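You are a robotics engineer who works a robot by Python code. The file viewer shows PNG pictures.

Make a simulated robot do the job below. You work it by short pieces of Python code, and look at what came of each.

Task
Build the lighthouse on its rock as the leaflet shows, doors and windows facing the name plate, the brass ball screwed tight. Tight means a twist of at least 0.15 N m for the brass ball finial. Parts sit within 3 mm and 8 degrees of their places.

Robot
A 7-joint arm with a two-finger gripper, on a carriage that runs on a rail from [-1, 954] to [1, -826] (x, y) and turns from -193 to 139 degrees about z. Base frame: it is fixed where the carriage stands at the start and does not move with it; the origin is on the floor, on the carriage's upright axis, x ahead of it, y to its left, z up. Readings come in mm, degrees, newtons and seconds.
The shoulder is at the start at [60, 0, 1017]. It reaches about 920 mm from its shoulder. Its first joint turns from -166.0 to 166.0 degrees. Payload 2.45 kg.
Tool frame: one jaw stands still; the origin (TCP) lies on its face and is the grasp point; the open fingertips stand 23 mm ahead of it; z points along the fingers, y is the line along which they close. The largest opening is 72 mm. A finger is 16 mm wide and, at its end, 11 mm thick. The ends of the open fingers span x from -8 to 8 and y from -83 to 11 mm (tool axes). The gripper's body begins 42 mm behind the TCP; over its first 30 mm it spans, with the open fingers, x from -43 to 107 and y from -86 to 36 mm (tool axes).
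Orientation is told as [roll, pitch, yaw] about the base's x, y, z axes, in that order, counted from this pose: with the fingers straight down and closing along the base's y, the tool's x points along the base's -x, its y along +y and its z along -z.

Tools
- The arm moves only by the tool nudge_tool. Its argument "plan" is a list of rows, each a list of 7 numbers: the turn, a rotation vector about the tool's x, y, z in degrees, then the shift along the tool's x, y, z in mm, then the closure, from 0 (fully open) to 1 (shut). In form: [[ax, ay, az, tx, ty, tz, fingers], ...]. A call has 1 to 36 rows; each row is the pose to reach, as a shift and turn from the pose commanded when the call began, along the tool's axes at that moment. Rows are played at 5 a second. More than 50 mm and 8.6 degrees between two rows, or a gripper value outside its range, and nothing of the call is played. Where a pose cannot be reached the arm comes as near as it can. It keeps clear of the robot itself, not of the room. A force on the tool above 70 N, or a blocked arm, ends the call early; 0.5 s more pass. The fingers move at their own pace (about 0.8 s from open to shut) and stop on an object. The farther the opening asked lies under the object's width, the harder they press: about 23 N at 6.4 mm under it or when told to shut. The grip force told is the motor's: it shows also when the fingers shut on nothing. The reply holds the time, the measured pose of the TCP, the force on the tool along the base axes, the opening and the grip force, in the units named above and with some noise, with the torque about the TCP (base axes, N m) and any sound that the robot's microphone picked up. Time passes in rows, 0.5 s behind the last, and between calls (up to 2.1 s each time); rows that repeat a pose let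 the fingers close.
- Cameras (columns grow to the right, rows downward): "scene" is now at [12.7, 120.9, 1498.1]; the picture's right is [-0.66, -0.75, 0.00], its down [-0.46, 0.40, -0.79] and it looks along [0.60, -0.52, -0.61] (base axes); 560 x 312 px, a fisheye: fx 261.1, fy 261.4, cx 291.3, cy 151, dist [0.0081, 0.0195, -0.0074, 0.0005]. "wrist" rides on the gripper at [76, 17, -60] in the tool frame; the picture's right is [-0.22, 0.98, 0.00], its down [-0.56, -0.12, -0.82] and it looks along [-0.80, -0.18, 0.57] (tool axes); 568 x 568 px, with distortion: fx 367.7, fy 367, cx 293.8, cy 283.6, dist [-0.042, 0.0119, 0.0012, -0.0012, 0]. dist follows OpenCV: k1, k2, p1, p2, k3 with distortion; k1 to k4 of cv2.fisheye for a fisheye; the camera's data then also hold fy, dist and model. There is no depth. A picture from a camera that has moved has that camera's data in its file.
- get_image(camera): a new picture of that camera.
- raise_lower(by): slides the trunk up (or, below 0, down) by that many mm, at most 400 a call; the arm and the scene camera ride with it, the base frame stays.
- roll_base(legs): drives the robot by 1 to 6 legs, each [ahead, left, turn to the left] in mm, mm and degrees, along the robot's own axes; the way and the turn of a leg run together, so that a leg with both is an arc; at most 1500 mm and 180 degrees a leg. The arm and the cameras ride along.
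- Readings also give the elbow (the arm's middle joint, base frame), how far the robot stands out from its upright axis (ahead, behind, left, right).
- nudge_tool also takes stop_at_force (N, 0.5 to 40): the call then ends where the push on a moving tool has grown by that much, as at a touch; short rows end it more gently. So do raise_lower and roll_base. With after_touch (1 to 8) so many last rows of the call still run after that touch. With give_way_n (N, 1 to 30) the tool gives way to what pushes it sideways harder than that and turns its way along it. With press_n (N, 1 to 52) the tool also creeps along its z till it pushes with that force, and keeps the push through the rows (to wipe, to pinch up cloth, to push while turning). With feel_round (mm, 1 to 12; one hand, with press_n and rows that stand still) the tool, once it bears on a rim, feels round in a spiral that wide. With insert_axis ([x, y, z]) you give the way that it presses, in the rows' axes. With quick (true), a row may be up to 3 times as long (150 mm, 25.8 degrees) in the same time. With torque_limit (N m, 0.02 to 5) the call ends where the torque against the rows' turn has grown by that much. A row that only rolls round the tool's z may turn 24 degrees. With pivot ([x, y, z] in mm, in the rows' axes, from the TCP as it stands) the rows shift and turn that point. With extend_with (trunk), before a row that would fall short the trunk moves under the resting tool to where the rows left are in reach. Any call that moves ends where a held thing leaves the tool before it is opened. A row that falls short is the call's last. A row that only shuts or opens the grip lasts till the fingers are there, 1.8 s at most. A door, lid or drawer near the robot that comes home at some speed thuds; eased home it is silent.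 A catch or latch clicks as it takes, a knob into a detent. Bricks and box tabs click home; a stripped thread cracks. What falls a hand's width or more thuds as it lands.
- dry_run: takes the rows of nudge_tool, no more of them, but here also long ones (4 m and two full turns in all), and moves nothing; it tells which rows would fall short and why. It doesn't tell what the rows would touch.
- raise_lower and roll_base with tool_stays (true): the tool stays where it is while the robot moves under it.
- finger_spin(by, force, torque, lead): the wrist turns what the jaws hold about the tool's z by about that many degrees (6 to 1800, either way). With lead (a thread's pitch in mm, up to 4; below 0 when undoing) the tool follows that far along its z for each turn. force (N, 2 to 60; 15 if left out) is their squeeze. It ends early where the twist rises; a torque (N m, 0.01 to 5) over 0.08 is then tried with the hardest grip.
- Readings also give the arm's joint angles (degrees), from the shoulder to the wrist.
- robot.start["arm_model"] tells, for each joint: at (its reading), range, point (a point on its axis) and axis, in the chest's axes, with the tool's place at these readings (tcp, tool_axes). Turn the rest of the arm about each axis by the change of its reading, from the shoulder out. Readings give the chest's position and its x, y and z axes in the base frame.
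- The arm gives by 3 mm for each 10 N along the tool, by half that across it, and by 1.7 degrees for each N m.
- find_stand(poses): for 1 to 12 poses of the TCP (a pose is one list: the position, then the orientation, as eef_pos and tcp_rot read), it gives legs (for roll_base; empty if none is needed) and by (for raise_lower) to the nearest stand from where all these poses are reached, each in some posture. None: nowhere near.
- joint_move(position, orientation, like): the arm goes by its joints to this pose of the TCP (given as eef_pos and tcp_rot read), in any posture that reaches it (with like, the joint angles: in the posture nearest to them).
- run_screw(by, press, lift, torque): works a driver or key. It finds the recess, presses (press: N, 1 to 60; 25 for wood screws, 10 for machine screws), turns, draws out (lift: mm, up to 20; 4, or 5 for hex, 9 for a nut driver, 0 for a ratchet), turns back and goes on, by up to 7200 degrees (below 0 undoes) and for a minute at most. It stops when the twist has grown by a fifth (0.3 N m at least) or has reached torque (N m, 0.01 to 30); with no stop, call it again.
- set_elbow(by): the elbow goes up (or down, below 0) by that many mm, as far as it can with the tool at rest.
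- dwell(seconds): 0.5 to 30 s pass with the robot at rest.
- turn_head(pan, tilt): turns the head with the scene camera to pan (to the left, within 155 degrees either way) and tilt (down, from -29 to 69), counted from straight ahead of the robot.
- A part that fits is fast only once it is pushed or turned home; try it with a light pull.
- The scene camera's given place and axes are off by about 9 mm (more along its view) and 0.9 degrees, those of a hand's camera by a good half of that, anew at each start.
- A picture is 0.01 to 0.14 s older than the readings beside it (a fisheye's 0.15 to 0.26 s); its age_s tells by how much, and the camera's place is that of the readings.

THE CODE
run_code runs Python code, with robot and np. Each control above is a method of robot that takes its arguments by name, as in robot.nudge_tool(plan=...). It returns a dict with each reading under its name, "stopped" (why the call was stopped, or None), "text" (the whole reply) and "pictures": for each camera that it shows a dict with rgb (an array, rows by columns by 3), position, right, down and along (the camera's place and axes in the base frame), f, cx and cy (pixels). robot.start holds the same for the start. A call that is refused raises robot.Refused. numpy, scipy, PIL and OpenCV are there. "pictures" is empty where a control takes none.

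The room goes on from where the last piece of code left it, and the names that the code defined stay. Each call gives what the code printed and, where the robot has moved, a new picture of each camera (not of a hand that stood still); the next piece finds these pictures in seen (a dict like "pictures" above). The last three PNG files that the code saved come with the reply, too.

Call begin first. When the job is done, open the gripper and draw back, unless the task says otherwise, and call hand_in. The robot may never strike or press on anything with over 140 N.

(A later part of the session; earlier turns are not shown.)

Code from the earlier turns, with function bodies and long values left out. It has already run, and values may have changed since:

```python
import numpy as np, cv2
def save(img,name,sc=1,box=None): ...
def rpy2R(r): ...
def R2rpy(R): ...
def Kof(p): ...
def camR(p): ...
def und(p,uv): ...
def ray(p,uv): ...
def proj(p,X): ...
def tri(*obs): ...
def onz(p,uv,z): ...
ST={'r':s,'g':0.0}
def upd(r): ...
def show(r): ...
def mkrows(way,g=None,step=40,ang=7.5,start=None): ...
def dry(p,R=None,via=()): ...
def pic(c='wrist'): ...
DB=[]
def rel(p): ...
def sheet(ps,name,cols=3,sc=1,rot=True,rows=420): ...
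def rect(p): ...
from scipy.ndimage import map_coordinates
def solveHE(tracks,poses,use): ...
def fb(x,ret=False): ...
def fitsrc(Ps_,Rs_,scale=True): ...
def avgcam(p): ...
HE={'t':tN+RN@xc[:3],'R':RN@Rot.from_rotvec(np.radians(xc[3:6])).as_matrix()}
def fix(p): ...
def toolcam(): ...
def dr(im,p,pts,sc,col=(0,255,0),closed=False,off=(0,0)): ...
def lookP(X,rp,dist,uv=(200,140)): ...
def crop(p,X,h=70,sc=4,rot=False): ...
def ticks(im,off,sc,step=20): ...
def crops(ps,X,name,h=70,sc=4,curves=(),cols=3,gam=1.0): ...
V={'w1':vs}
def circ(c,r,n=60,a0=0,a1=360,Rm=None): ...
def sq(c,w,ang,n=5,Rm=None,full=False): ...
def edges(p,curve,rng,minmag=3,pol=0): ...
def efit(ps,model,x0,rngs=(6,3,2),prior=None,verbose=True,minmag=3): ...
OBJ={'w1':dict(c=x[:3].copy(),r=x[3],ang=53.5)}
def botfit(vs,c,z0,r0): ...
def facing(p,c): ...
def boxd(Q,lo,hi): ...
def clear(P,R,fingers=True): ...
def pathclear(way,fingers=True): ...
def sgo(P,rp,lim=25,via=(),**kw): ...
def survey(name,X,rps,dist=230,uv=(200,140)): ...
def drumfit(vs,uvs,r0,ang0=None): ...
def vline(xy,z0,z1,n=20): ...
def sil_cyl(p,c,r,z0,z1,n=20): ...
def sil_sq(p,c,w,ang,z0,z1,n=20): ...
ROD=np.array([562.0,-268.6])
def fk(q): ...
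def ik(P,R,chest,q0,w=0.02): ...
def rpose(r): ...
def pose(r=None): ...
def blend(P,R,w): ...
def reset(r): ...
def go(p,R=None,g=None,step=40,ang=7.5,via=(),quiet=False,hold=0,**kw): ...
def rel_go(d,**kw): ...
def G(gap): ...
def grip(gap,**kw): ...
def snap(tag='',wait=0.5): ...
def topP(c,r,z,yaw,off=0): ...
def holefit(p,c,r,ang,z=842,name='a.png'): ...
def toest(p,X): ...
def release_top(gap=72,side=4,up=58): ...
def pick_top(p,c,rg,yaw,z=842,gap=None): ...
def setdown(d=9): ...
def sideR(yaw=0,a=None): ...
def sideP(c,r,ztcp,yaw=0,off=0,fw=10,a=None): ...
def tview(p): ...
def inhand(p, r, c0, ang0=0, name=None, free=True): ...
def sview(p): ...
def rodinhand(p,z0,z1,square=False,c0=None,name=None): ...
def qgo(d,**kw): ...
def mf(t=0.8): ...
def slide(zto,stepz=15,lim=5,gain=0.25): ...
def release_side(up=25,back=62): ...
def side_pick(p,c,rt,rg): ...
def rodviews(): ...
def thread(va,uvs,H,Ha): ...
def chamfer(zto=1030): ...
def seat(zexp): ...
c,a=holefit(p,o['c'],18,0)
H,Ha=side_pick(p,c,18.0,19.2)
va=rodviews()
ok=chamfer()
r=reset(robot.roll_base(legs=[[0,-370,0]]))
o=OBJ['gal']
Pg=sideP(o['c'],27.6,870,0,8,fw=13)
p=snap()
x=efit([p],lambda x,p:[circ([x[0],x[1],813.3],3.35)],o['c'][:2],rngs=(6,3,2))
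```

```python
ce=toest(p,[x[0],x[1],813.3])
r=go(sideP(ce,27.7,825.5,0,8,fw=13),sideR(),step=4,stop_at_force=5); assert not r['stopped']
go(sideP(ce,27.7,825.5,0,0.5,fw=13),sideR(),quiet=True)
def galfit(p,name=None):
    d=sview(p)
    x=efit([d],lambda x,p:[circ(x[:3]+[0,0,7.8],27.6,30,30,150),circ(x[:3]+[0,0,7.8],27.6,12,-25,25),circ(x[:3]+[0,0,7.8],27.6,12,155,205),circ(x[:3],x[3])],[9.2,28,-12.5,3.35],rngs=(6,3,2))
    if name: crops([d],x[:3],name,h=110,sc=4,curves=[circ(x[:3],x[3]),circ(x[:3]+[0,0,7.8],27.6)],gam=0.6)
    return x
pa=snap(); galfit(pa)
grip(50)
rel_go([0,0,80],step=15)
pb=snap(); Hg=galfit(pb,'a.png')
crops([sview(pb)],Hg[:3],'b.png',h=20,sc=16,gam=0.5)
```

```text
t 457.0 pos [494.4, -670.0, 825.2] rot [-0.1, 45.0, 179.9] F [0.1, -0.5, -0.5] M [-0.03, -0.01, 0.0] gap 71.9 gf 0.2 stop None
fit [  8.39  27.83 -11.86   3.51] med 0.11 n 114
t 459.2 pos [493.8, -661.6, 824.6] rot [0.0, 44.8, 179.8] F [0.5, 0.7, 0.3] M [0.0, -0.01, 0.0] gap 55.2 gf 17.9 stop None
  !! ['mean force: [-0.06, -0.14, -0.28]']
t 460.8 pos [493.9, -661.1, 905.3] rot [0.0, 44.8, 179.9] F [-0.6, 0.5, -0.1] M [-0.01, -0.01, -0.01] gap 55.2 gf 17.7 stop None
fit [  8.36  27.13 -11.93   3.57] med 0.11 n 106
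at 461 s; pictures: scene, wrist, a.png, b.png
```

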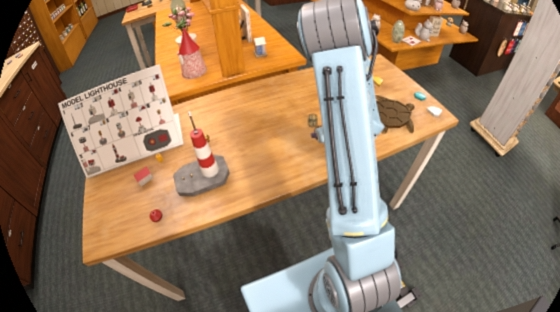

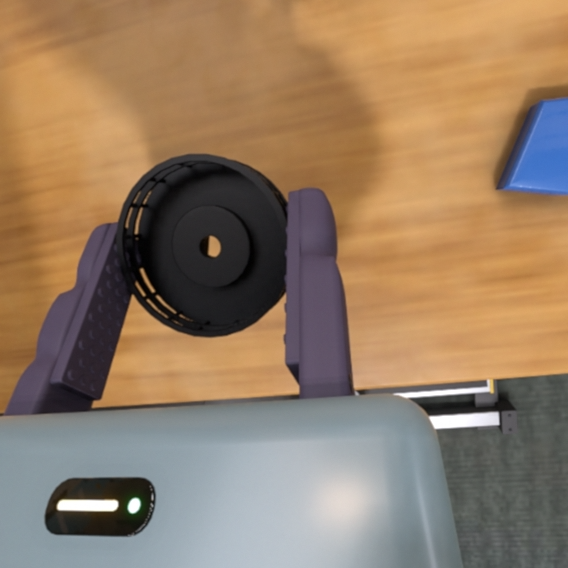

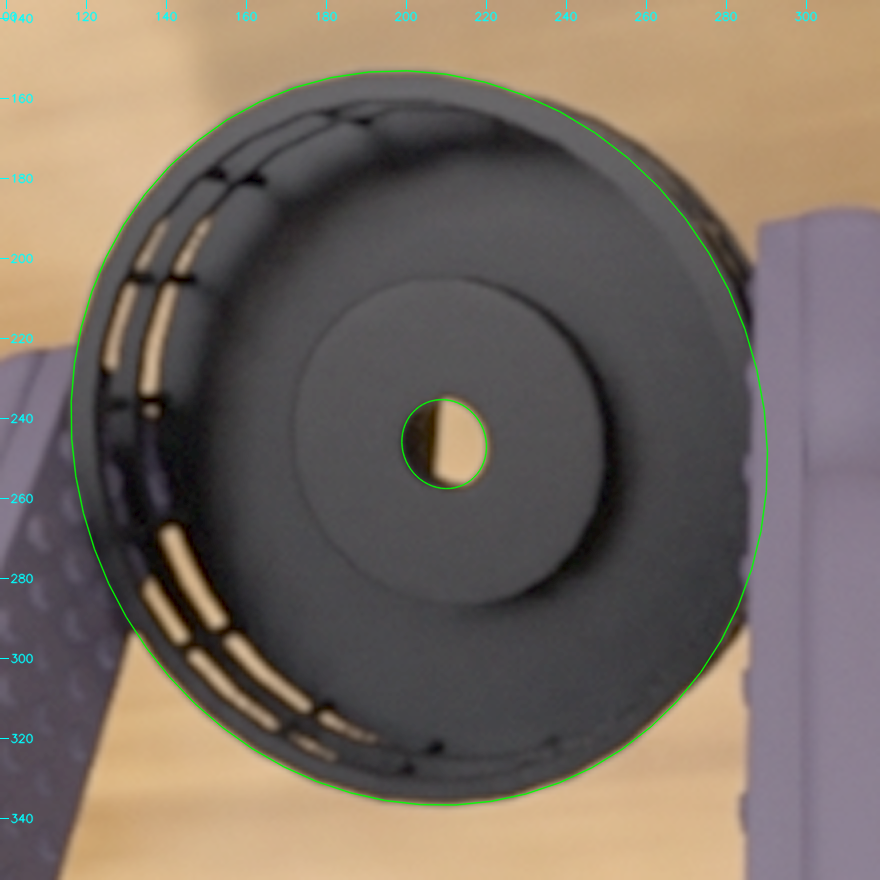

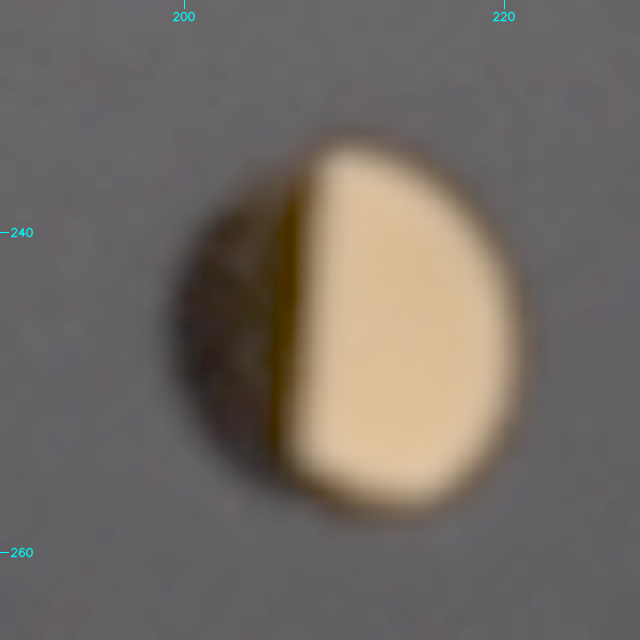

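```python
d=sview(pb); zb=Hg[2]-13.0
g=cv2.GaussianBlur(pb['rgb'].astype(np.float32)[...,0],(0,0),0.5)
pts=[]
for v in range(238,253):
    us=np.arange(203,212,0.1); pr=map_coordinates(g,[np.full_like(us,v),us],order=3); th=(pr[:5].mean()+pr[-5:].mean())/2
    i=np.argmax(pr>th); pts.append(onz(d,(us[i-1]+0.1*(th-pr[i-1])/(pr[i]-pr[i-1]),v),zb)-[Hg[0],Hg[1],0])
pts=np.array(pts); k=np.polyfit(pts[:,0],pts[:,1],1); print(pts[::3],'angle',np.degrees(np.arctan(k[0])),'dist',k[1])
for uv in [(152,179),(133,205),(181,164),(200,327.5)]:
    q=onz(d,uv,Hg[2]+5)-Hg[:3]; print(np.degrees(np.arctan2(q[1],q[0])),np.hypot(*q[:2]))
```

```text
[[  2.6    5.09 -24.93]
 [  1.57   5.44 -24.93]
 [  0.53   5.73 -24.93]
 [ -0.52   6.01 -24.93]
 [ -1.56   6.33 -24.93]] angle -16.013058031276465 dist 5.8754376241381525
27.672617834999134 26.089474018622823
50.72989646644637 26.16185738503257
4.205863916942713 25.76894796188625
165.69260243603034 25.72089187471931
at 461 s; pictures: none, as the robot has not moved
```

```python
YG=16.7
go([500,-661,1115],sideR(),step=30)
r=reset(robot.roll_base(legs=[[0,340,0]])); show(r); print(r['chest position'],r['joint angles'])
Rg=sideR(YG); Hgt=sideR().T@Hg[:3]   # hole in tool frame
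hb=Rg@Hgt; print(hb)
Pab=np.r_[ROD-hb[:2],1108]
u=np.array([np.cos(np.radians(YG)),np.sin(np.radians(YG)),0]); w=np.array([-u[1],u[0],0])
va=[]
for P in (Pab+62*w+[0,0,0],Pab-48*u,Pab-48*u-[0,0,20]):
    go(P,Rg,step=20,ang=4); va.append(snap('rodg'))
print(va[-1]['q'])
crops(va,[562,-268.6,1069.8],'a.png',h=30,sc=8,curves=[circ([562,-268.6,1069.8],2.2)])
```

```text
t 463.1 pos [498.1, -660.6, 1115.3] rot [0.0, 44.8, 179.9] F [0.2, 0.3, -0.4] M [-0.01, 0.03, -0.01] gap 55.2 gf 17.7 stop None
t 465.5 pos [497.2, -323.8, 1114.3] rot [0.0, 44.9, 179.7] F [-0.1, 0.5, -1.0] M [-0.02, -0.02, 0.0] gap 55.2 gf 17.8 stop None
[-0.0, -117.3, 1015.8] [0.5, 9.4, -36.9, 120.5, -100.2, -36.3, -82.0]
[  0.21  28.39 -11.93]
t 467.5 pos [541.1, -237.9, 1106.6] rot [-0.1, 45.1, -163.7] F [0.0, -0.5, 0.2] M [-0.01, -0.03, 0.02] gap 55.2 gf 17.7 stop None
t 469.3 pos [517.4, -311.1, 1107.5] rot [-0.1, 45.1, -163.7] F [0.0, -0.6, -0.2] M [0.01, -0.03, 0.0] gap 55.2 gf 17.2 stop None
t 470.5 pos [515.8, -313.0, 1089.9] rot [-0.1, 45.1, -163.7] F [-0.4, -0.7, 0.7] M [-0.03, -0.03, -0.02] gap 55.2 gf 17.5 stop None
[7.8, 16.3, -32.3, 116.6, -92.6, -53.2, -92.8]
at 471 s; pictures: scene, wrist, a.png
```

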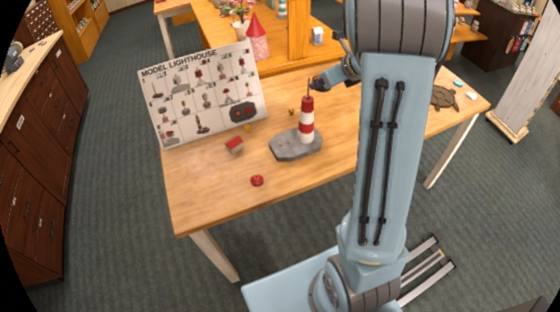

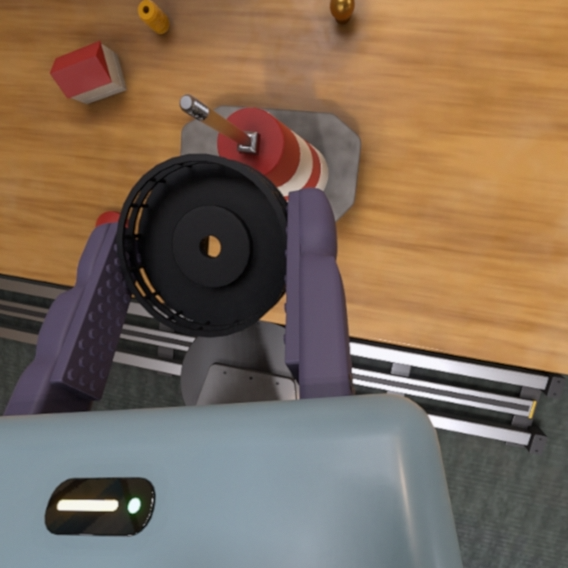

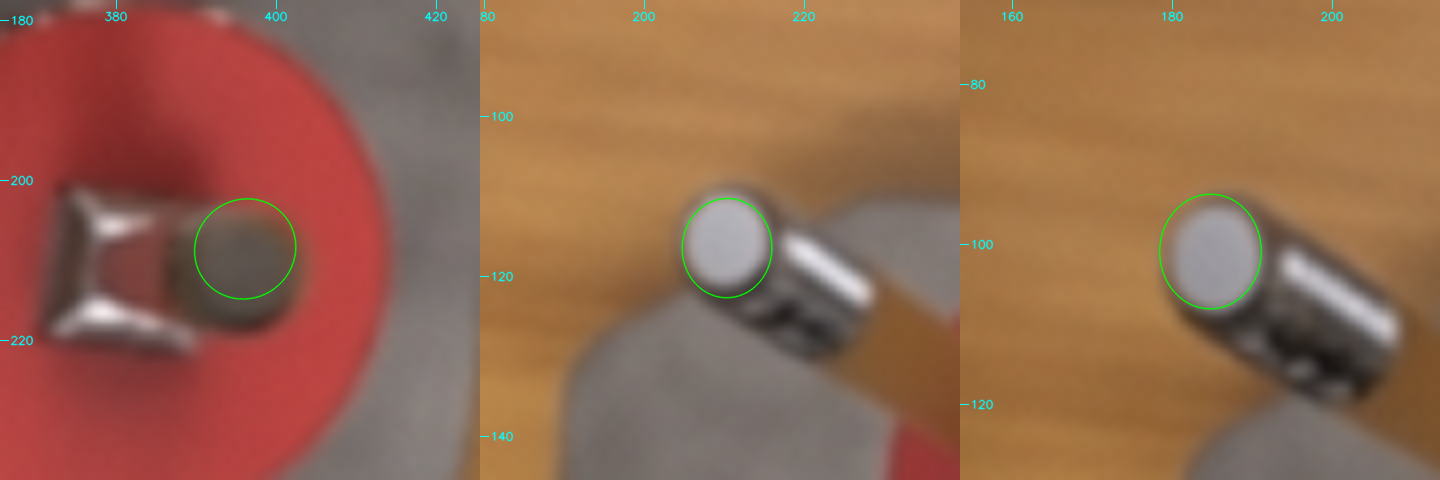

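```python
uvs=[(396.3,210.5),(210.3,115.7),(185.7,101.5)]
print([toest(p,onz(p,uv,1069.8)) for p,uv in zip(va,uvs)])
Te=np.mean([toest(p,onz(p,uv,1069.8)) for p,uv in zip(va,uvs)],0)
Pab=np.r_[Te[:2]-hb[:2],1100]
go(Pab,Rg,via=[(pose()[0]+[0,0,18],None),(Pab+[0,0,8],None)],step=15)
r=rel_go([0,0,-13],step=1.5,stop_at_force=2.5)
p=snap(); print(p['Pt'])
def tdraw(p,Xt,name,h=20,sc=16,curves=(),gam=0.7):
    crops([tview(p)],Xt,name,h=h,sc=sc,curves=curves,gam=gam)
zt=1069.8-pose()[0][2]
tdraw(p,Hgt,'a.png',curves=[circ([hb[0],hb[1],zt],2.2)@Rg,circ(hb,3.5)@Rg])
```

```text
[array([ 562.78, -267.49, 1070.32]), array([ 561.36, -268.03, 1069.57]), array([ 560.71, -266.85, 1068.17])]
t 472.7 pos [561.2, -297.4, 1101.6] rot [-0.1, 45.1, -163.7] F [0.1, -0.1, 0.5] M [-0.02, 0.0, -0.03] gap 55.2 gf 17.6 stop None
t 474.9 pos [560.9, -296.0, 1088.9] rot [-0.1, 45.1, -163.7] F [-0.4, 0.4, 0.0] M [-0.03, 0.0, -0.03] gap 55.2 gf 17.8 stop None
[ 561.17 -295.93 1088.74]
at 475 s; pictures: scene, wrist, a.png
```

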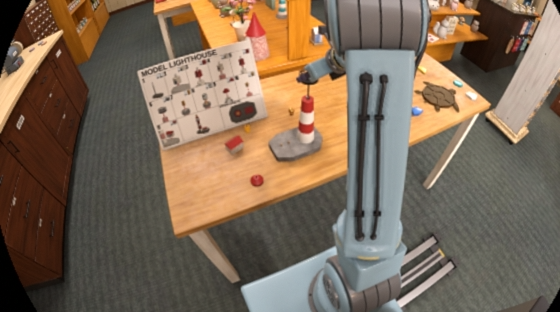

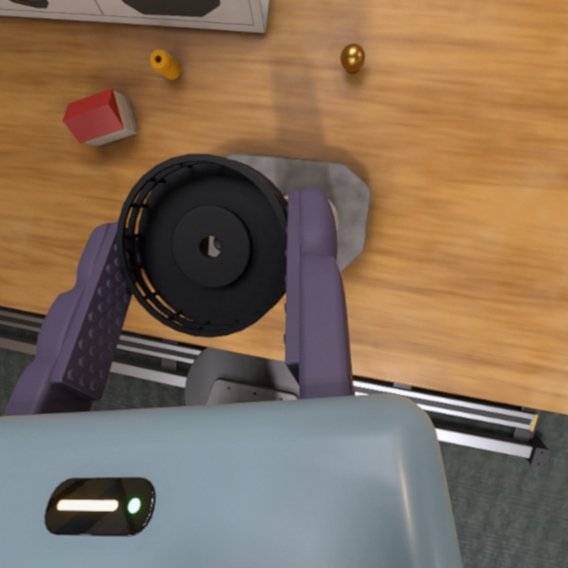

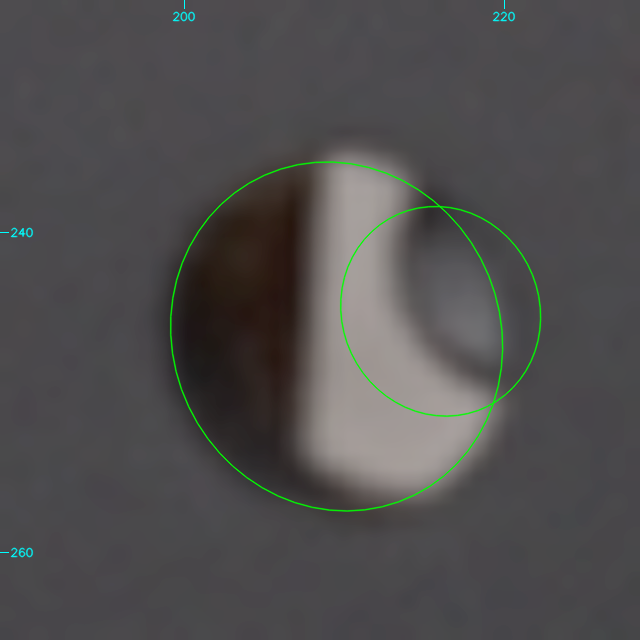

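```python
def rview(p,R):
    d=tview(p); d['position']=R@HE['t']; d['right'],d['down'],d['along']=(R@HE['R']).T; return d
t_=onz(rview(p,Rg),(220.5,242.3),1069.5-1088.3); dd=t_[:2]-hb[:2]; print(dd)
rel_go([dd[0],dd[1],0],quiet=True)
r=rel_go([0,0,-3],step=1,stop_at_force=2.5)
p=snap(); print(p['Pt'],ST['r']['mean force'])
zt=1069.8-pose()[0][2]-1
tdraw(p,Hgt,'a.png',curves=[circ([hb[0],hb[1],zt],2.2)@Rg,circ(hb,3.5)@Rg])
```

```text
[ 0.97 -1.07]
t 477.1 pos [561.3, -298.0, 1084.2] rot [-0.1, 45.1, -163.7] F [0.0, 0.5, 0.2] M [0.0, 0.02, 0.0] gap 55.2 gf 18.4 stop None
[ 561.89 -298.28 1084.55] [0.2, 0.12, -0.35]
at 478 s; pictures: scene, wrist, a.png
```

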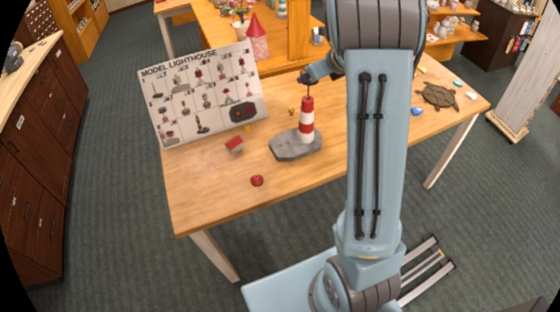

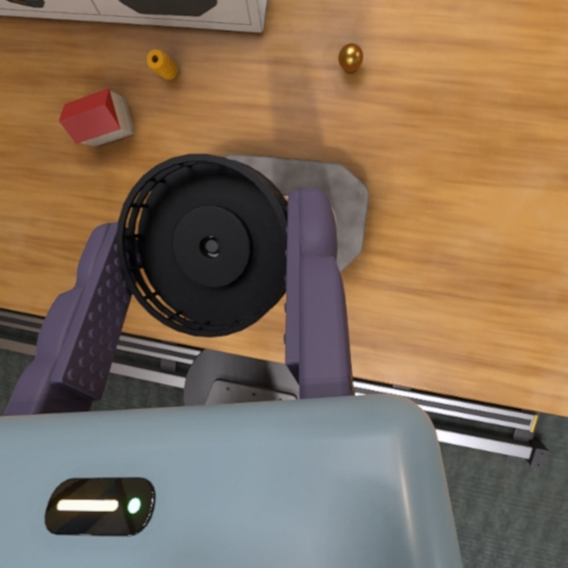

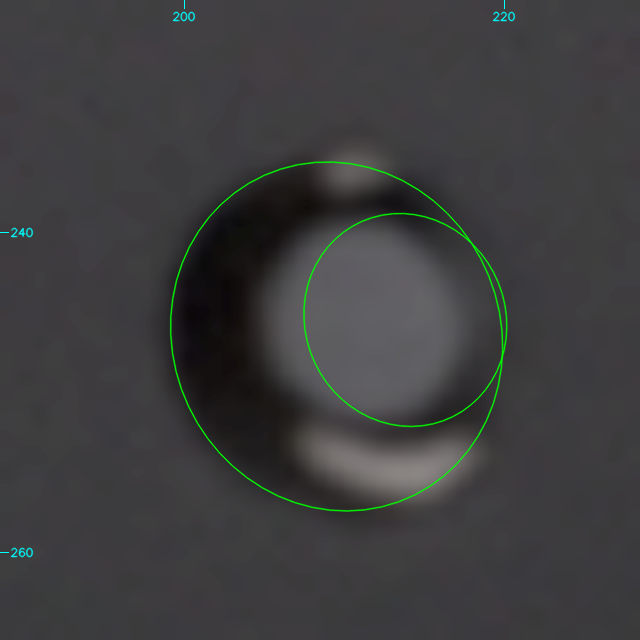

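```python
rel_go(0.5*w,quiet=True)
r=rel_go([0,0,-8],step=1,stop_at_force=3); print(mf())
if not r['stopped']:
    ok=slide(1029,stepz=12,lim=4)
    if ok:
        for i in range(14):
            qgo([0,0,-1.0]); F=mf(0.6); print(np.round(pose()[0],1),ST['r']['eef_pos'],'F',F,ST['r']['moment'])
            if F[2]>4: break
            if np.linalg.norm(F[:2])>0.7: qgo(np.r_[np.clip(F[:2]*0.3,-0.6,0.6),0])
p=snap(); print(p['Pt'],'gallery bottom',p['Pt'][2]-25)
```

```text
t 479.9 pos [562.4, -297.9, 1075.6] rot [-0.2, 45.0, -163.8] F [0.0, 1.0, -0.6] M [-0.01, 0.01, 0.02] gap 55.2 gf 18.1 stop None
[ 0.11 -0.26 -0.13]
[ 562.2 -296.9 1074.2] [562.3, -297.4, 1074.2] F [-0.34  0.21 -0.13] M [0.0, -0.03, -0.05] STOP
[ 561.64 -298.41 1073.75] gallery bottom 1048.7450015131724
at 483 s; pictures: scene, wrist
```

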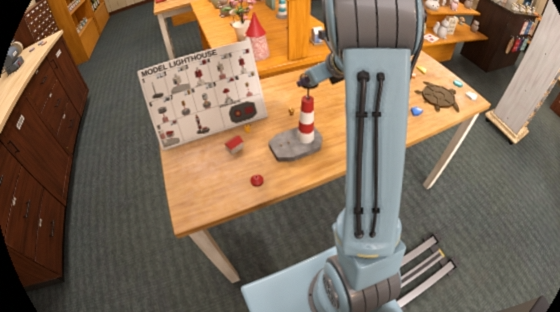

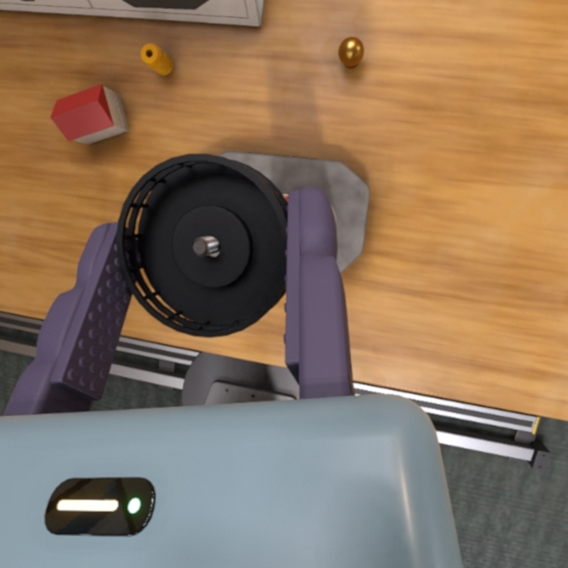

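```python
def creep(n,dz=1.0,fmax=4):
    for i in range(n):
        qgo([0,0,-dz]); F=mf(0.6); print(np.round(pose()[0],1),ST['r']['eef_pos'],'F',F,ST['r']['moment'])
        if F[2]>fmax: return True
        if np.linalg.norm(F[:2])>0.7: qgo(np.r_[np.clip(F[:2]*0.3,-0.6,0.6),0])
    return False
creep(3,1.5)
ok=slide(1029,stepz=10,lim=5)
if ok: creep(14)
p=snap(); print(p['Pt'],'gallery bottom',p['Pt'][2]-25)
```

```text
[ 562.2 -296.9 1072.7] [562.9, -297.7, 1072.2] F [-0.37 -0.71 -0.09] [-0.03, -0.05, -0.01]
[ 562.1 -297.1 1071.2] [561.2, -297.6, 1071.7] F [-0.06  0.19 -0.93] [-0.03, 0.01, 0.03]
[ 562.1 -297.1 1069.7] [562.6, -295.7, 1069.0] F [-0.09 -0.35 -0.19] [-0.01, 0.01, 0.01]
[ 562.1 -297.1 1059.7] [562.2, -298.2, 1059.8] F [0.2  0.24 0.03] M [-0.03, 0.0, 0.02] 
[ 562.1 -297.1 1049.7] [562.2, -297.8, 1048.4] F [ 0.06 -0.13 -0.07] M [0.02, -0.04, -0.03] 
[ 562.1 -297.1 1039.7] [560.5, -297.1, 1039.7] F [ 0.07 -0.06 -0.25] M [-0.02, -0.04, -0.04] 
[ 562.1 -297.1 1029.7] [562.0, -297.4, 1029.3] F [ 0.24  0.25 -0.34] M [0.01, 0.01, 0.03] 
[ 562.1 -297.1 1029. ] [562.1, -296.8, 1029.3] F [ 0.22 -0.24 -0.45] M [-0.03, 0.0, 0.03] 
[ 562.1 -297.1 1028. ] [562.5, -297.0, 1028.8] F [ 0.35  0.21 -0.32] [-0.02, -0.02, -0.01]
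[ 562.1 -297.1 1027. ] [561.4, -298.5, 1027.0] F [-0.06 -0.05 -0.51] [-0.03, 0.01, 0.01]
[ 562.1 -297.1 1026. ] [563.3, -299.0, 1025.8] F [ 0.04  0.17 -0.34] [-0.02, -0.04, -0.03]
[ 562.1 -297.1 1025. ] [562.4, -297.3, 1025.2] F [-0.15 -0.32 -0.16] [-0.04, -0.01, -0.02]
[ 562.1 -297.1 1024. ] [562.2, -296.4, 1023.0] F [-0.59 -1.79 -0.1 ] [-0.02, 0.03, 0.02]
[ 561.9 -297.7 1023. ] [562.1, -297.5, 1021.8] F [ 0.16 -0.31 -0.44] [0.01, 0.02, -0.02]
[ 561.9 -297.7 1022. ] [561.2, -297.2, 1021.7] F [ 0.07  0.06 -0.3 ] [-0.01, 0.0, 0.0]
[ 561.9 -297.7 1021. ] [561.0, -297.5, 1021.0] F [0.37 0.16 0.06] [0.01, -0.02, -0.03]
[ 561.9 -297.7 1020. ] [561.4, -297.0, 1019.8] F [ 0.29  0.   -0.14] [0.02, 0.02, 0.01]
[ 561.9 -297.7 1019. ] [561.3, -297.2, 1019.4] F [0.71 0.03 2.74] [0.06, -0.03, -0.03]
[ 562.1 -297.6 1018. ] [561.3, -297.2, 1019.4] F [0.72 0.09 2.86] [0.01, -0.01, -0.03]
[ 562.3 -297.6 1017. ] [561.3, -299.2, 1019.4] F [-1.16  1.73  5.55] [0.13, 0.05, 0.03]
[ 561.82 -298.84 1019.46] gallery bottom 994.4561874306746
at 512 s; pictures: scene, wrist
```

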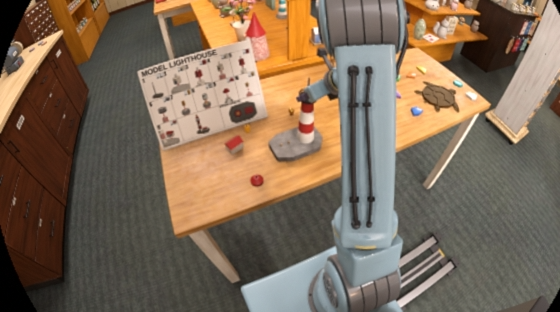

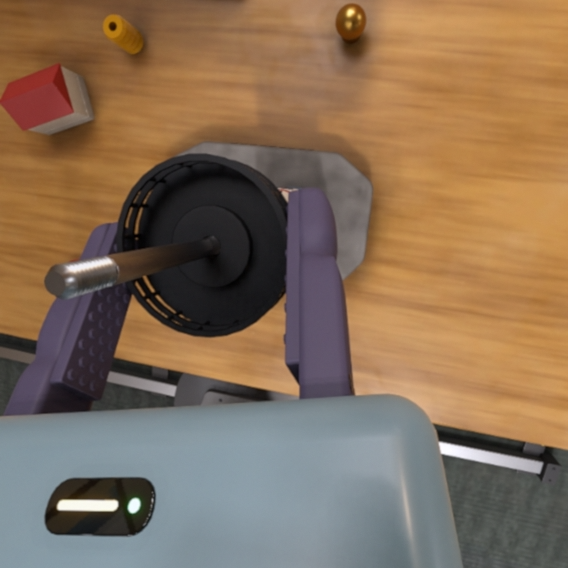

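```python
qgo([0,0,2.0]); print(mf())
grip(72,quiet=True); P,R=pose(); P1=P+R[:,1]*6
go(P1-60*u+[0,0,35],R,via=[(P1,R),(P1-15*u+[0,0,10],R)],step=15)
p=snap(); crops([p],[562,-268.6,1020],'a.png',h=100,sc=4,curves=[circ([562,-268.6,1014.5],27.6)],gam=0.7)
```

```text
[-1.24  1.48  2.92]
  !! ['mean force: [-0.24, 0.39, 1.02]']
t 516.2 pos [507.3, -321.5, 1053.7] rot [0.1, 44.8, -163.4] F [-0.1, 1.8, 0.4] M [-0.02, 0.01, 0.03] gap 71.8 gf 0.1 stop None
at 517 s; pictures: scene, wrist, a.png
```

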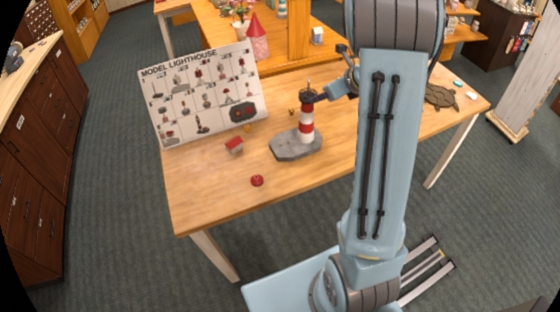

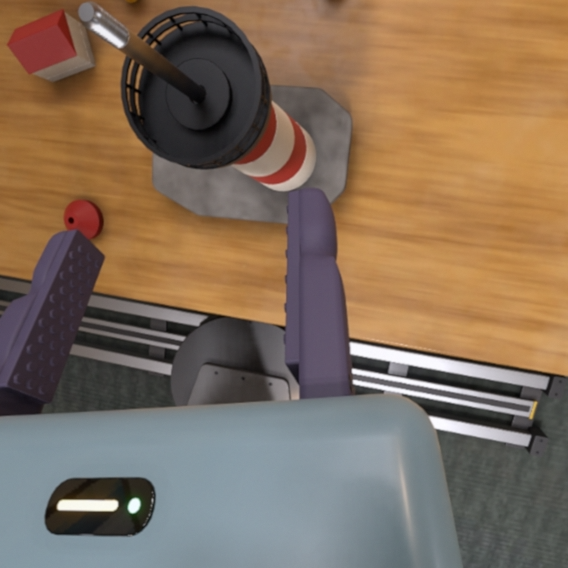

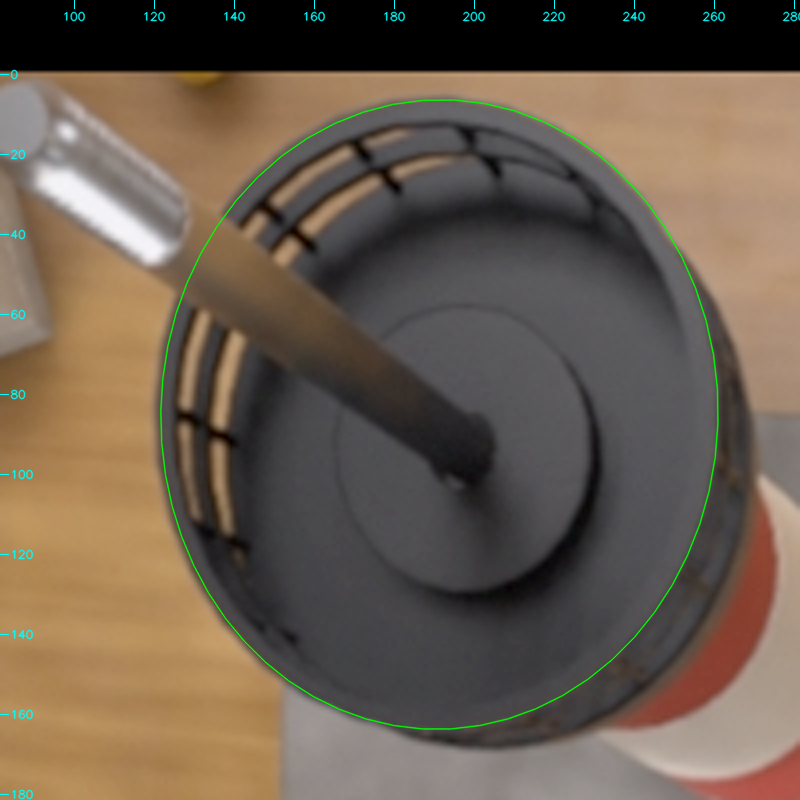

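```python
vh=V['house']
rA_,e1=tri(*zip(vh,[(247.5,177),(223,137.5),(177,118)])); rB_,e2=tri(*zip(vh,[(144,161),(165,195),(213,202.5)]))
print(rA_,e1,rB_,e2,np.linalg.norm(rA_-rB_))
for uvs in ([(254,128),(193,92),(144,106.5)],[(147,109.5),(139.5,157),(184.5,188.5)],[(246,187),(255.5,144.5),(220.5,94.5)],[(154.5,173),(199,196),(249,180.5)]): print(tri(*zip(vh,uvs)))
vl=[DB[4],DB[5],DB[14]]
crops(vl+vh[:2],[700,-105,815],'a.png',h=40,sc=4,cols=5)
```

```text
[631.86  -9.09 842.79] [0.68 0.53 0.2 ] [650.79 -60.06 843.13] [0.36 0.45 0.14] 54.37346992808105
(array([612.47, -16.22, 827.45]), array([0.6 , 0.47, 0.15]))
(array([631.64, -66.97, 827.73]), array([0.36, 0.54, 0.23]))
(array([650.3 ,  -1.76, 828.18]), array([0.43, 0.54, 0.15]))
(array([670.06, -52.64, 827.52]), array([0.3 , 0.46, 0.2 ]))
at 517 s; pictures: a.png
```

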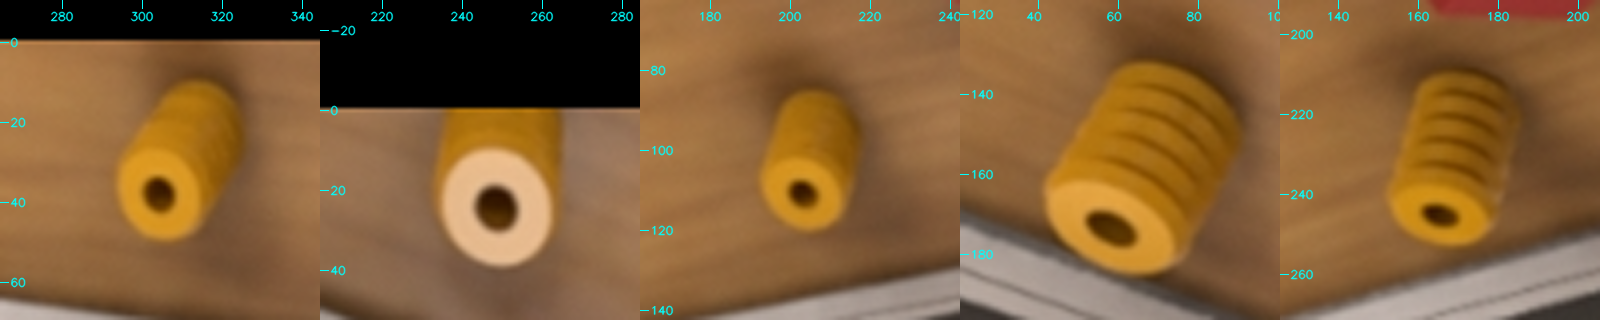

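```python
OBJ['house']=dict(c=(rA_+rB_)/2,ang=20.4)
vv=vl+vh[:2]
c,res=tri(*zip(vv,[(304,38),(248.5,24.5),(203,111),(58.5,173.5),(165.5,245)]));print(c,res)
x=efit(vv,lambda x,p:[circ(x[:3],x[3])],list(c)+[3.3],rngs=(3,2))
for p_ in vv[1:4]:
    efit([p_],lambda y,p:[circ([y[0],y[1],c[2]],y[2]),circ([y[0],y[1],c[2]],y[3],30,facing(p,c)-70,facing(p,c)+70)],[c[0],c[1],3.3,8.3],rngs=(2,1.5))
OBJ['lamp']=dict(c=x[:3])
crops(vv,x[:3]-[0,0,12],'a.png',h=40,sc=4,cols=5,curves=[circ(x[:3],8.3),circ(x[:3]-[0,0,3],9.5),circ([x[0],x[1],803],9.5)])
```

```text
[ 699.2  -102.19  829.12] [0.27 0.13 0.67 0.48 0.35]
fit [ 699.35 -102.01  829.01    3.24] med 0.29 n 300
fit [ 699.26 -102.15    3.28    8.56] med 0.03 n 90
fit [ 699.37 -102.62    3.06    8.53] med 0.03 n 87
fit [ 699.12 -101.74    3.31    8.56] med 0.03 n 90
at 517 s; pictures: a.png
```

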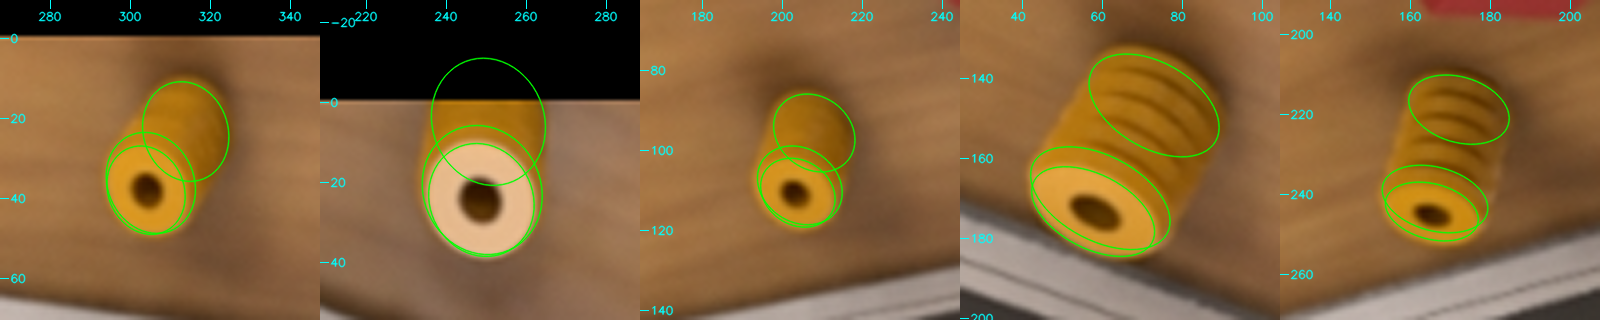

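```python
A=35; YL=8
go([490,-320,1135],sideR(YL),step=25,ang=4,g=G(42))
r=reset(robot.roll_base(legs=[[0,210,0]])); show(r); print(r['chest position'],r['joint angles'])
o=OBJ['lamp']
Pl=sideP(o['c'],10,875,YL,8,fw=13)
print(pathclear([(Pl+[-50,0,120],sideR(YL)),(Pl,sideR(YL)),(Pl-[0,0,45],sideR(YL))]))
go(Pl,sideR(YL),via=[(Pl+[-50,0,120],None)],step=25)
p=snap(); ST['est']=p['est']=(p['Pt'],p['Rt']); print(p['q'],ST['r']['elbow'])
x=efit([p],lambda x,p:[circ([x[0],x[1],829],3.28)],o['c'][:2],rngs=(6,3,2))
crops([p],o['c'],'a.png',h=50,sc=8,curves=[circ([x[0],x[1],829],3.28),circ([x[0],x[1],829],8.55)])
```

```text
t 517.9 pos [490.5, -320.7, 1136.3] rot [0.2, 35.0, -172.1] F [0.4, 0.2, 0.1] M [-0.01, 0.0, 0.02] gap 42.0 gf 0.0 stop None
t 519.8 pos [487.5, -109.6, 1135.0] rot [0.2, 35.0, -172.2] F [0.8, 0.6, -0.1] M [-0.01, 0.01, -0.04] gap 42.0 gf 0.0 stop None
[0.0, 95.2, 1017.5] [0.4, 9.7, -37.7, 112.3, -120.6, -49.8, -61.6]
{'rod': np.float64(72.85525052943936), 'leaf': np.float64(20.115839419819224)}
t 523.2 pos [697.4, -120.5, 874.0] rot [0.1, 35.0, -171.7] F [0.3, -0.8, -0.5] M [-0.01, -0.02, 0.01] gap 42.0 gf 0.1 stop None
[10.6, 52.8, -20.2, 87.7, -91.6, -36.6, -85.2] [397.4, 19.8, 1233.8]
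fit [ 699.33 -102.2 ] med 0.46 n 60
at 524 s; pictures: scene, wrist, a.png
```

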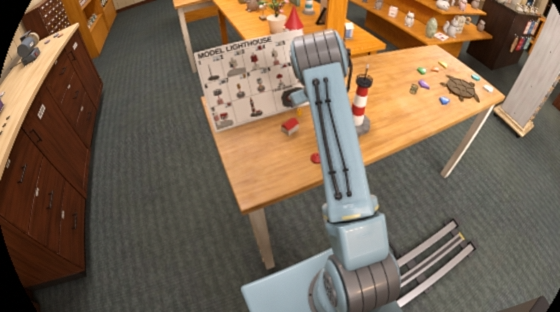

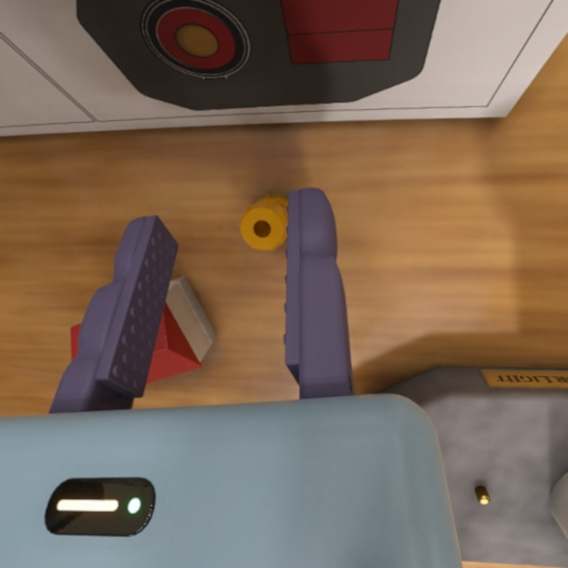

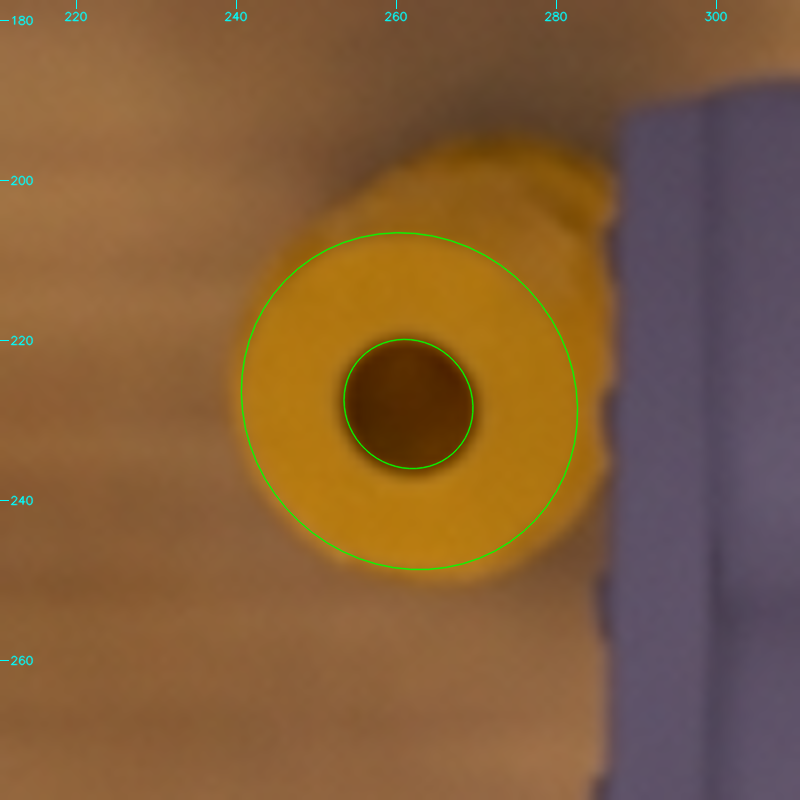

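```python
Rl=sideR(YL)
ce=toest(p,[x[0],x[1],829])
r=go(sideP(ce,10,831,YL,7,fw=13),Rl,step=4,stop_at_force=5); assert not r['stopped']
go(sideP(ce,10,831,YL,0.6,fw=13),Rl,quiet=True)
def lampfit(p,R,x0,name=None):
    d=rview(p,R)
    x=efit([d],lambda x,p:[circ([x[0],x[1],x0[2]],x[2])],[x0[0],x0[1],3.3],rngs=(8,4,2))
    c=np.array([x[0],x[1],x0[2]])
    if name: crops([d],c,name,h=50,sc=8,curves=[circ(c,x[2]),circ(c,8.55),circ(c-[0,0,26],10)])
    return c
pa=snap(); zl=829-(pa['Pt'][2]+pose()[0][2])/2; c0=np.r_[(ce-pose()[0])[:2],zl]; print(c0); c0=lampfit(pa,Rl,c0,'b.png')
grip(15.5)
rel_go([-10,0,40],step=10)
pb=snap(); hl=lampfit(pb,Rl,c0,'a.png')
```

```text
t 526.2 pos [692.9, -121.3, 830.8] rot [0.1, 34.9, -172.2] F [-0.1, -0.1, 0.2] M [0.0, -0.02, 0.0] gap 42.0 gf 0.0 stop None
[ 5.91 11.53 -2.14]
fit [ 5.37 13.87  3.55] med 0.05 n 60
t 529.2 pos [693.1, -115.6, 830.4] rot [-0.4, 35.2, -172.6] F [0.1, 0.0, -1.3] M [-0.02, -0.02, 0.0] gap 17.8 gf 8.8 stop None
  !! ['mean force: [-0.18, 0.21, -0.04]']
t 530.7 pos [679.7, -115.6, 871.0] rot [-0.5, 35.1, -172.5] F [0.1, 0.4, -0.7] M [-0.01, -0.02, 0.0] gap 17.8 gf 8.8 stop None
fit [ 4.13 14.44  4.19] med 0.46 n 27
at 531 s; pictures: scene, wrist, b.png, a.png
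```

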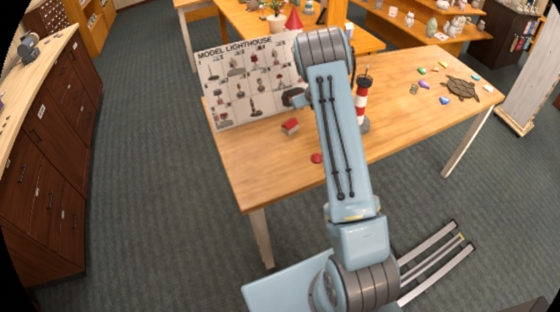

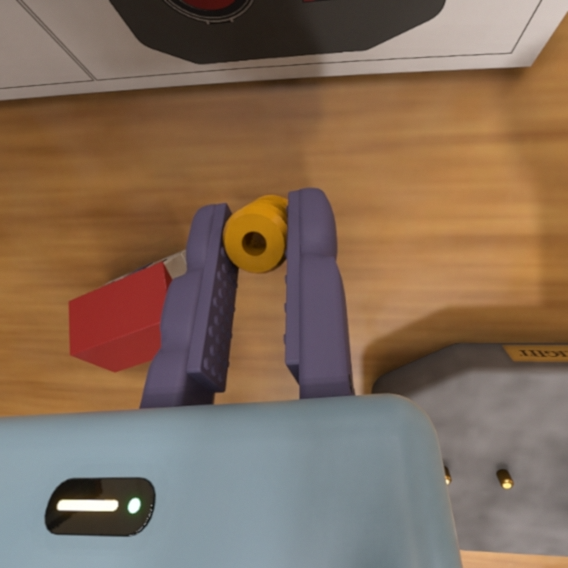

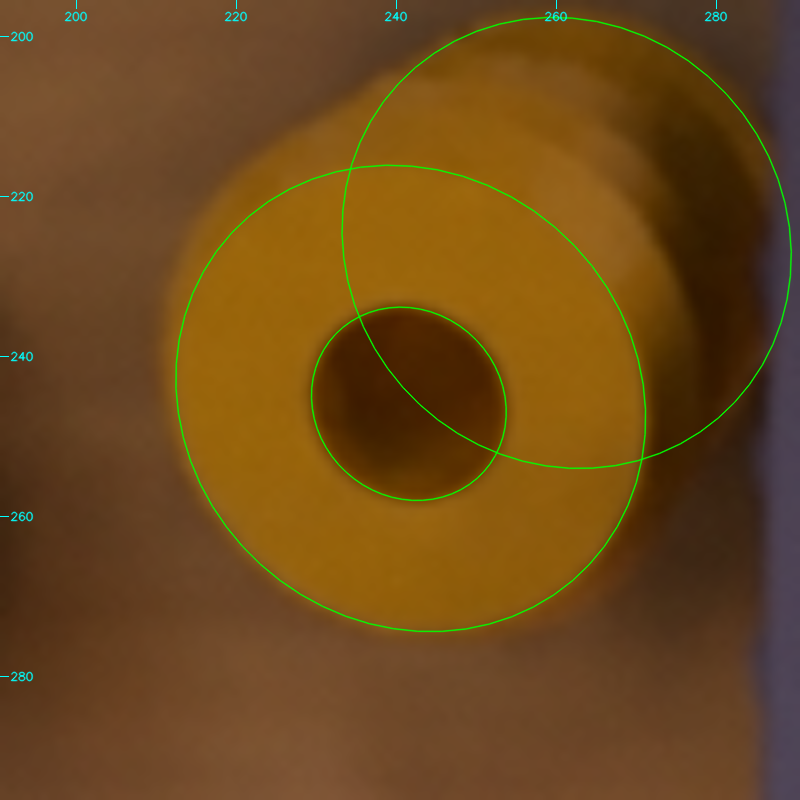

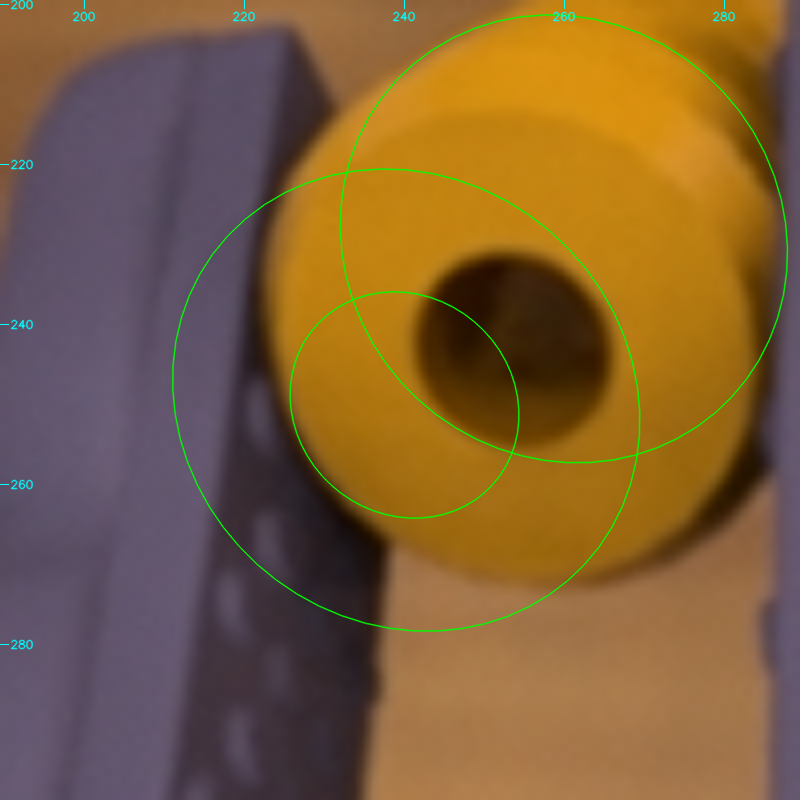

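```python
d=rview(pb,Rl); c1=onz(d,(253.5,243),zl); hl=lampfit(pb,Rl,c1,'b.png'); print(hl)
da=rview(pa,Rl)
for dd,cc,a0,a1 in ((da,c0,-70,40),(d,hl,-40,40)):
    y=efit([dd],lambda y,p:[circ([y[0],y[1],zl-26],10,30,a0,a1)],cc[:2],rngs=(3,2),prior=lambda y:0.3*(y-cc[:2])); print('bottom-top',y-cc[:2])
crops([da,d],hl-[0,0,13],'b.png',h=55,sc=7,curves=[circ(hl,8.55),circ(hl-[0,0,26],10)])
go([600,-120,1120],Rl,via=[([640,-120,960],None)],step=25)
r=reset(robot.roll_base(legs=[[0,-190,0]])); show(r); print(r['chest position'],r['joint angles'])
u=np.array([np.cos(np.radians(YL)),np.sin(np.radians(YL)),0]); w=np.array([-u[1],u[0],0])
Pab=np.r_[ROD-hl[:2],1108]
va=[]
for P in (Pab+35*w,Pab-22*u,Pab-22*u-[0,0,14]):
    go(P,Rl,step=15,ang=4); va.append(snap('rodl'))
print(va[-1]['q'])
crops(va,[562,-268.6,1069.8],'a.png',h=30,sc=8,curves=[circ([562,-268.6,1069.8],2.2)])
```

```text
fit [ 6.13 10.29  3.52] med 0.03 n 60
[ 6.13 10.29 -2.14]
fit [ 5.66 13.69] med 0.15 n 32
bottom-top [ 0.29 -0.18]
fit [6.33 9.97] med 0.12 n 32
bottom-top [ 0.2  -0.32]
t 533.8 pos [596.5, -121.6, 1119.2] rot [-0.2, 34.9, -172.0] F [-0.6, 0.1, -0.1] M [0.01, -0.01, -0.02] gap 17.8 gf 9.4 stop None
t 535.6 pos [596.6, -309.3, 1119.5] rot [0.0, 34.9, -171.9] F [-0.5, -0.3, 0.1] M [-0.01, -0.01, 0.01] gap 17.8 gf 8.7 stop None
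[-1.3, -92.9, 1017.2] [4.0, 24.4, -32.9, 95.0, -114.6, -54.3, -56.2]
t 537.8 pos [551.2, -243.9, 1108.9] rot [0.0, 34.9, -171.9] F [0.4, 0.0, 0.2] M [0.01, 0.01, -0.04] gap 17.8 gf 8.8 stop None
t 539.3 pos [533.1, -281.1, 1107.5] rot [-0.1, 34.9, -171.9] F [0.1, 0.1, 0.7] M [-0.02, -0.01, -0.04] gap 17.8 gf 8.9 stop None
t 540.5 pos [534.2, -279.9, 1093.0] rot [0.0, 34.9, -171.8] F [-0.4, -0.3, -0.3] M [0.01, 0.02, -0.02] gap 17.8 gf 8.3 stop None
[1.1, 16.5, -33.1, 111.5, -114.2, -44.5, -67.0]
at 541 s; pictures: scene, wrist, b.png, a.png
```

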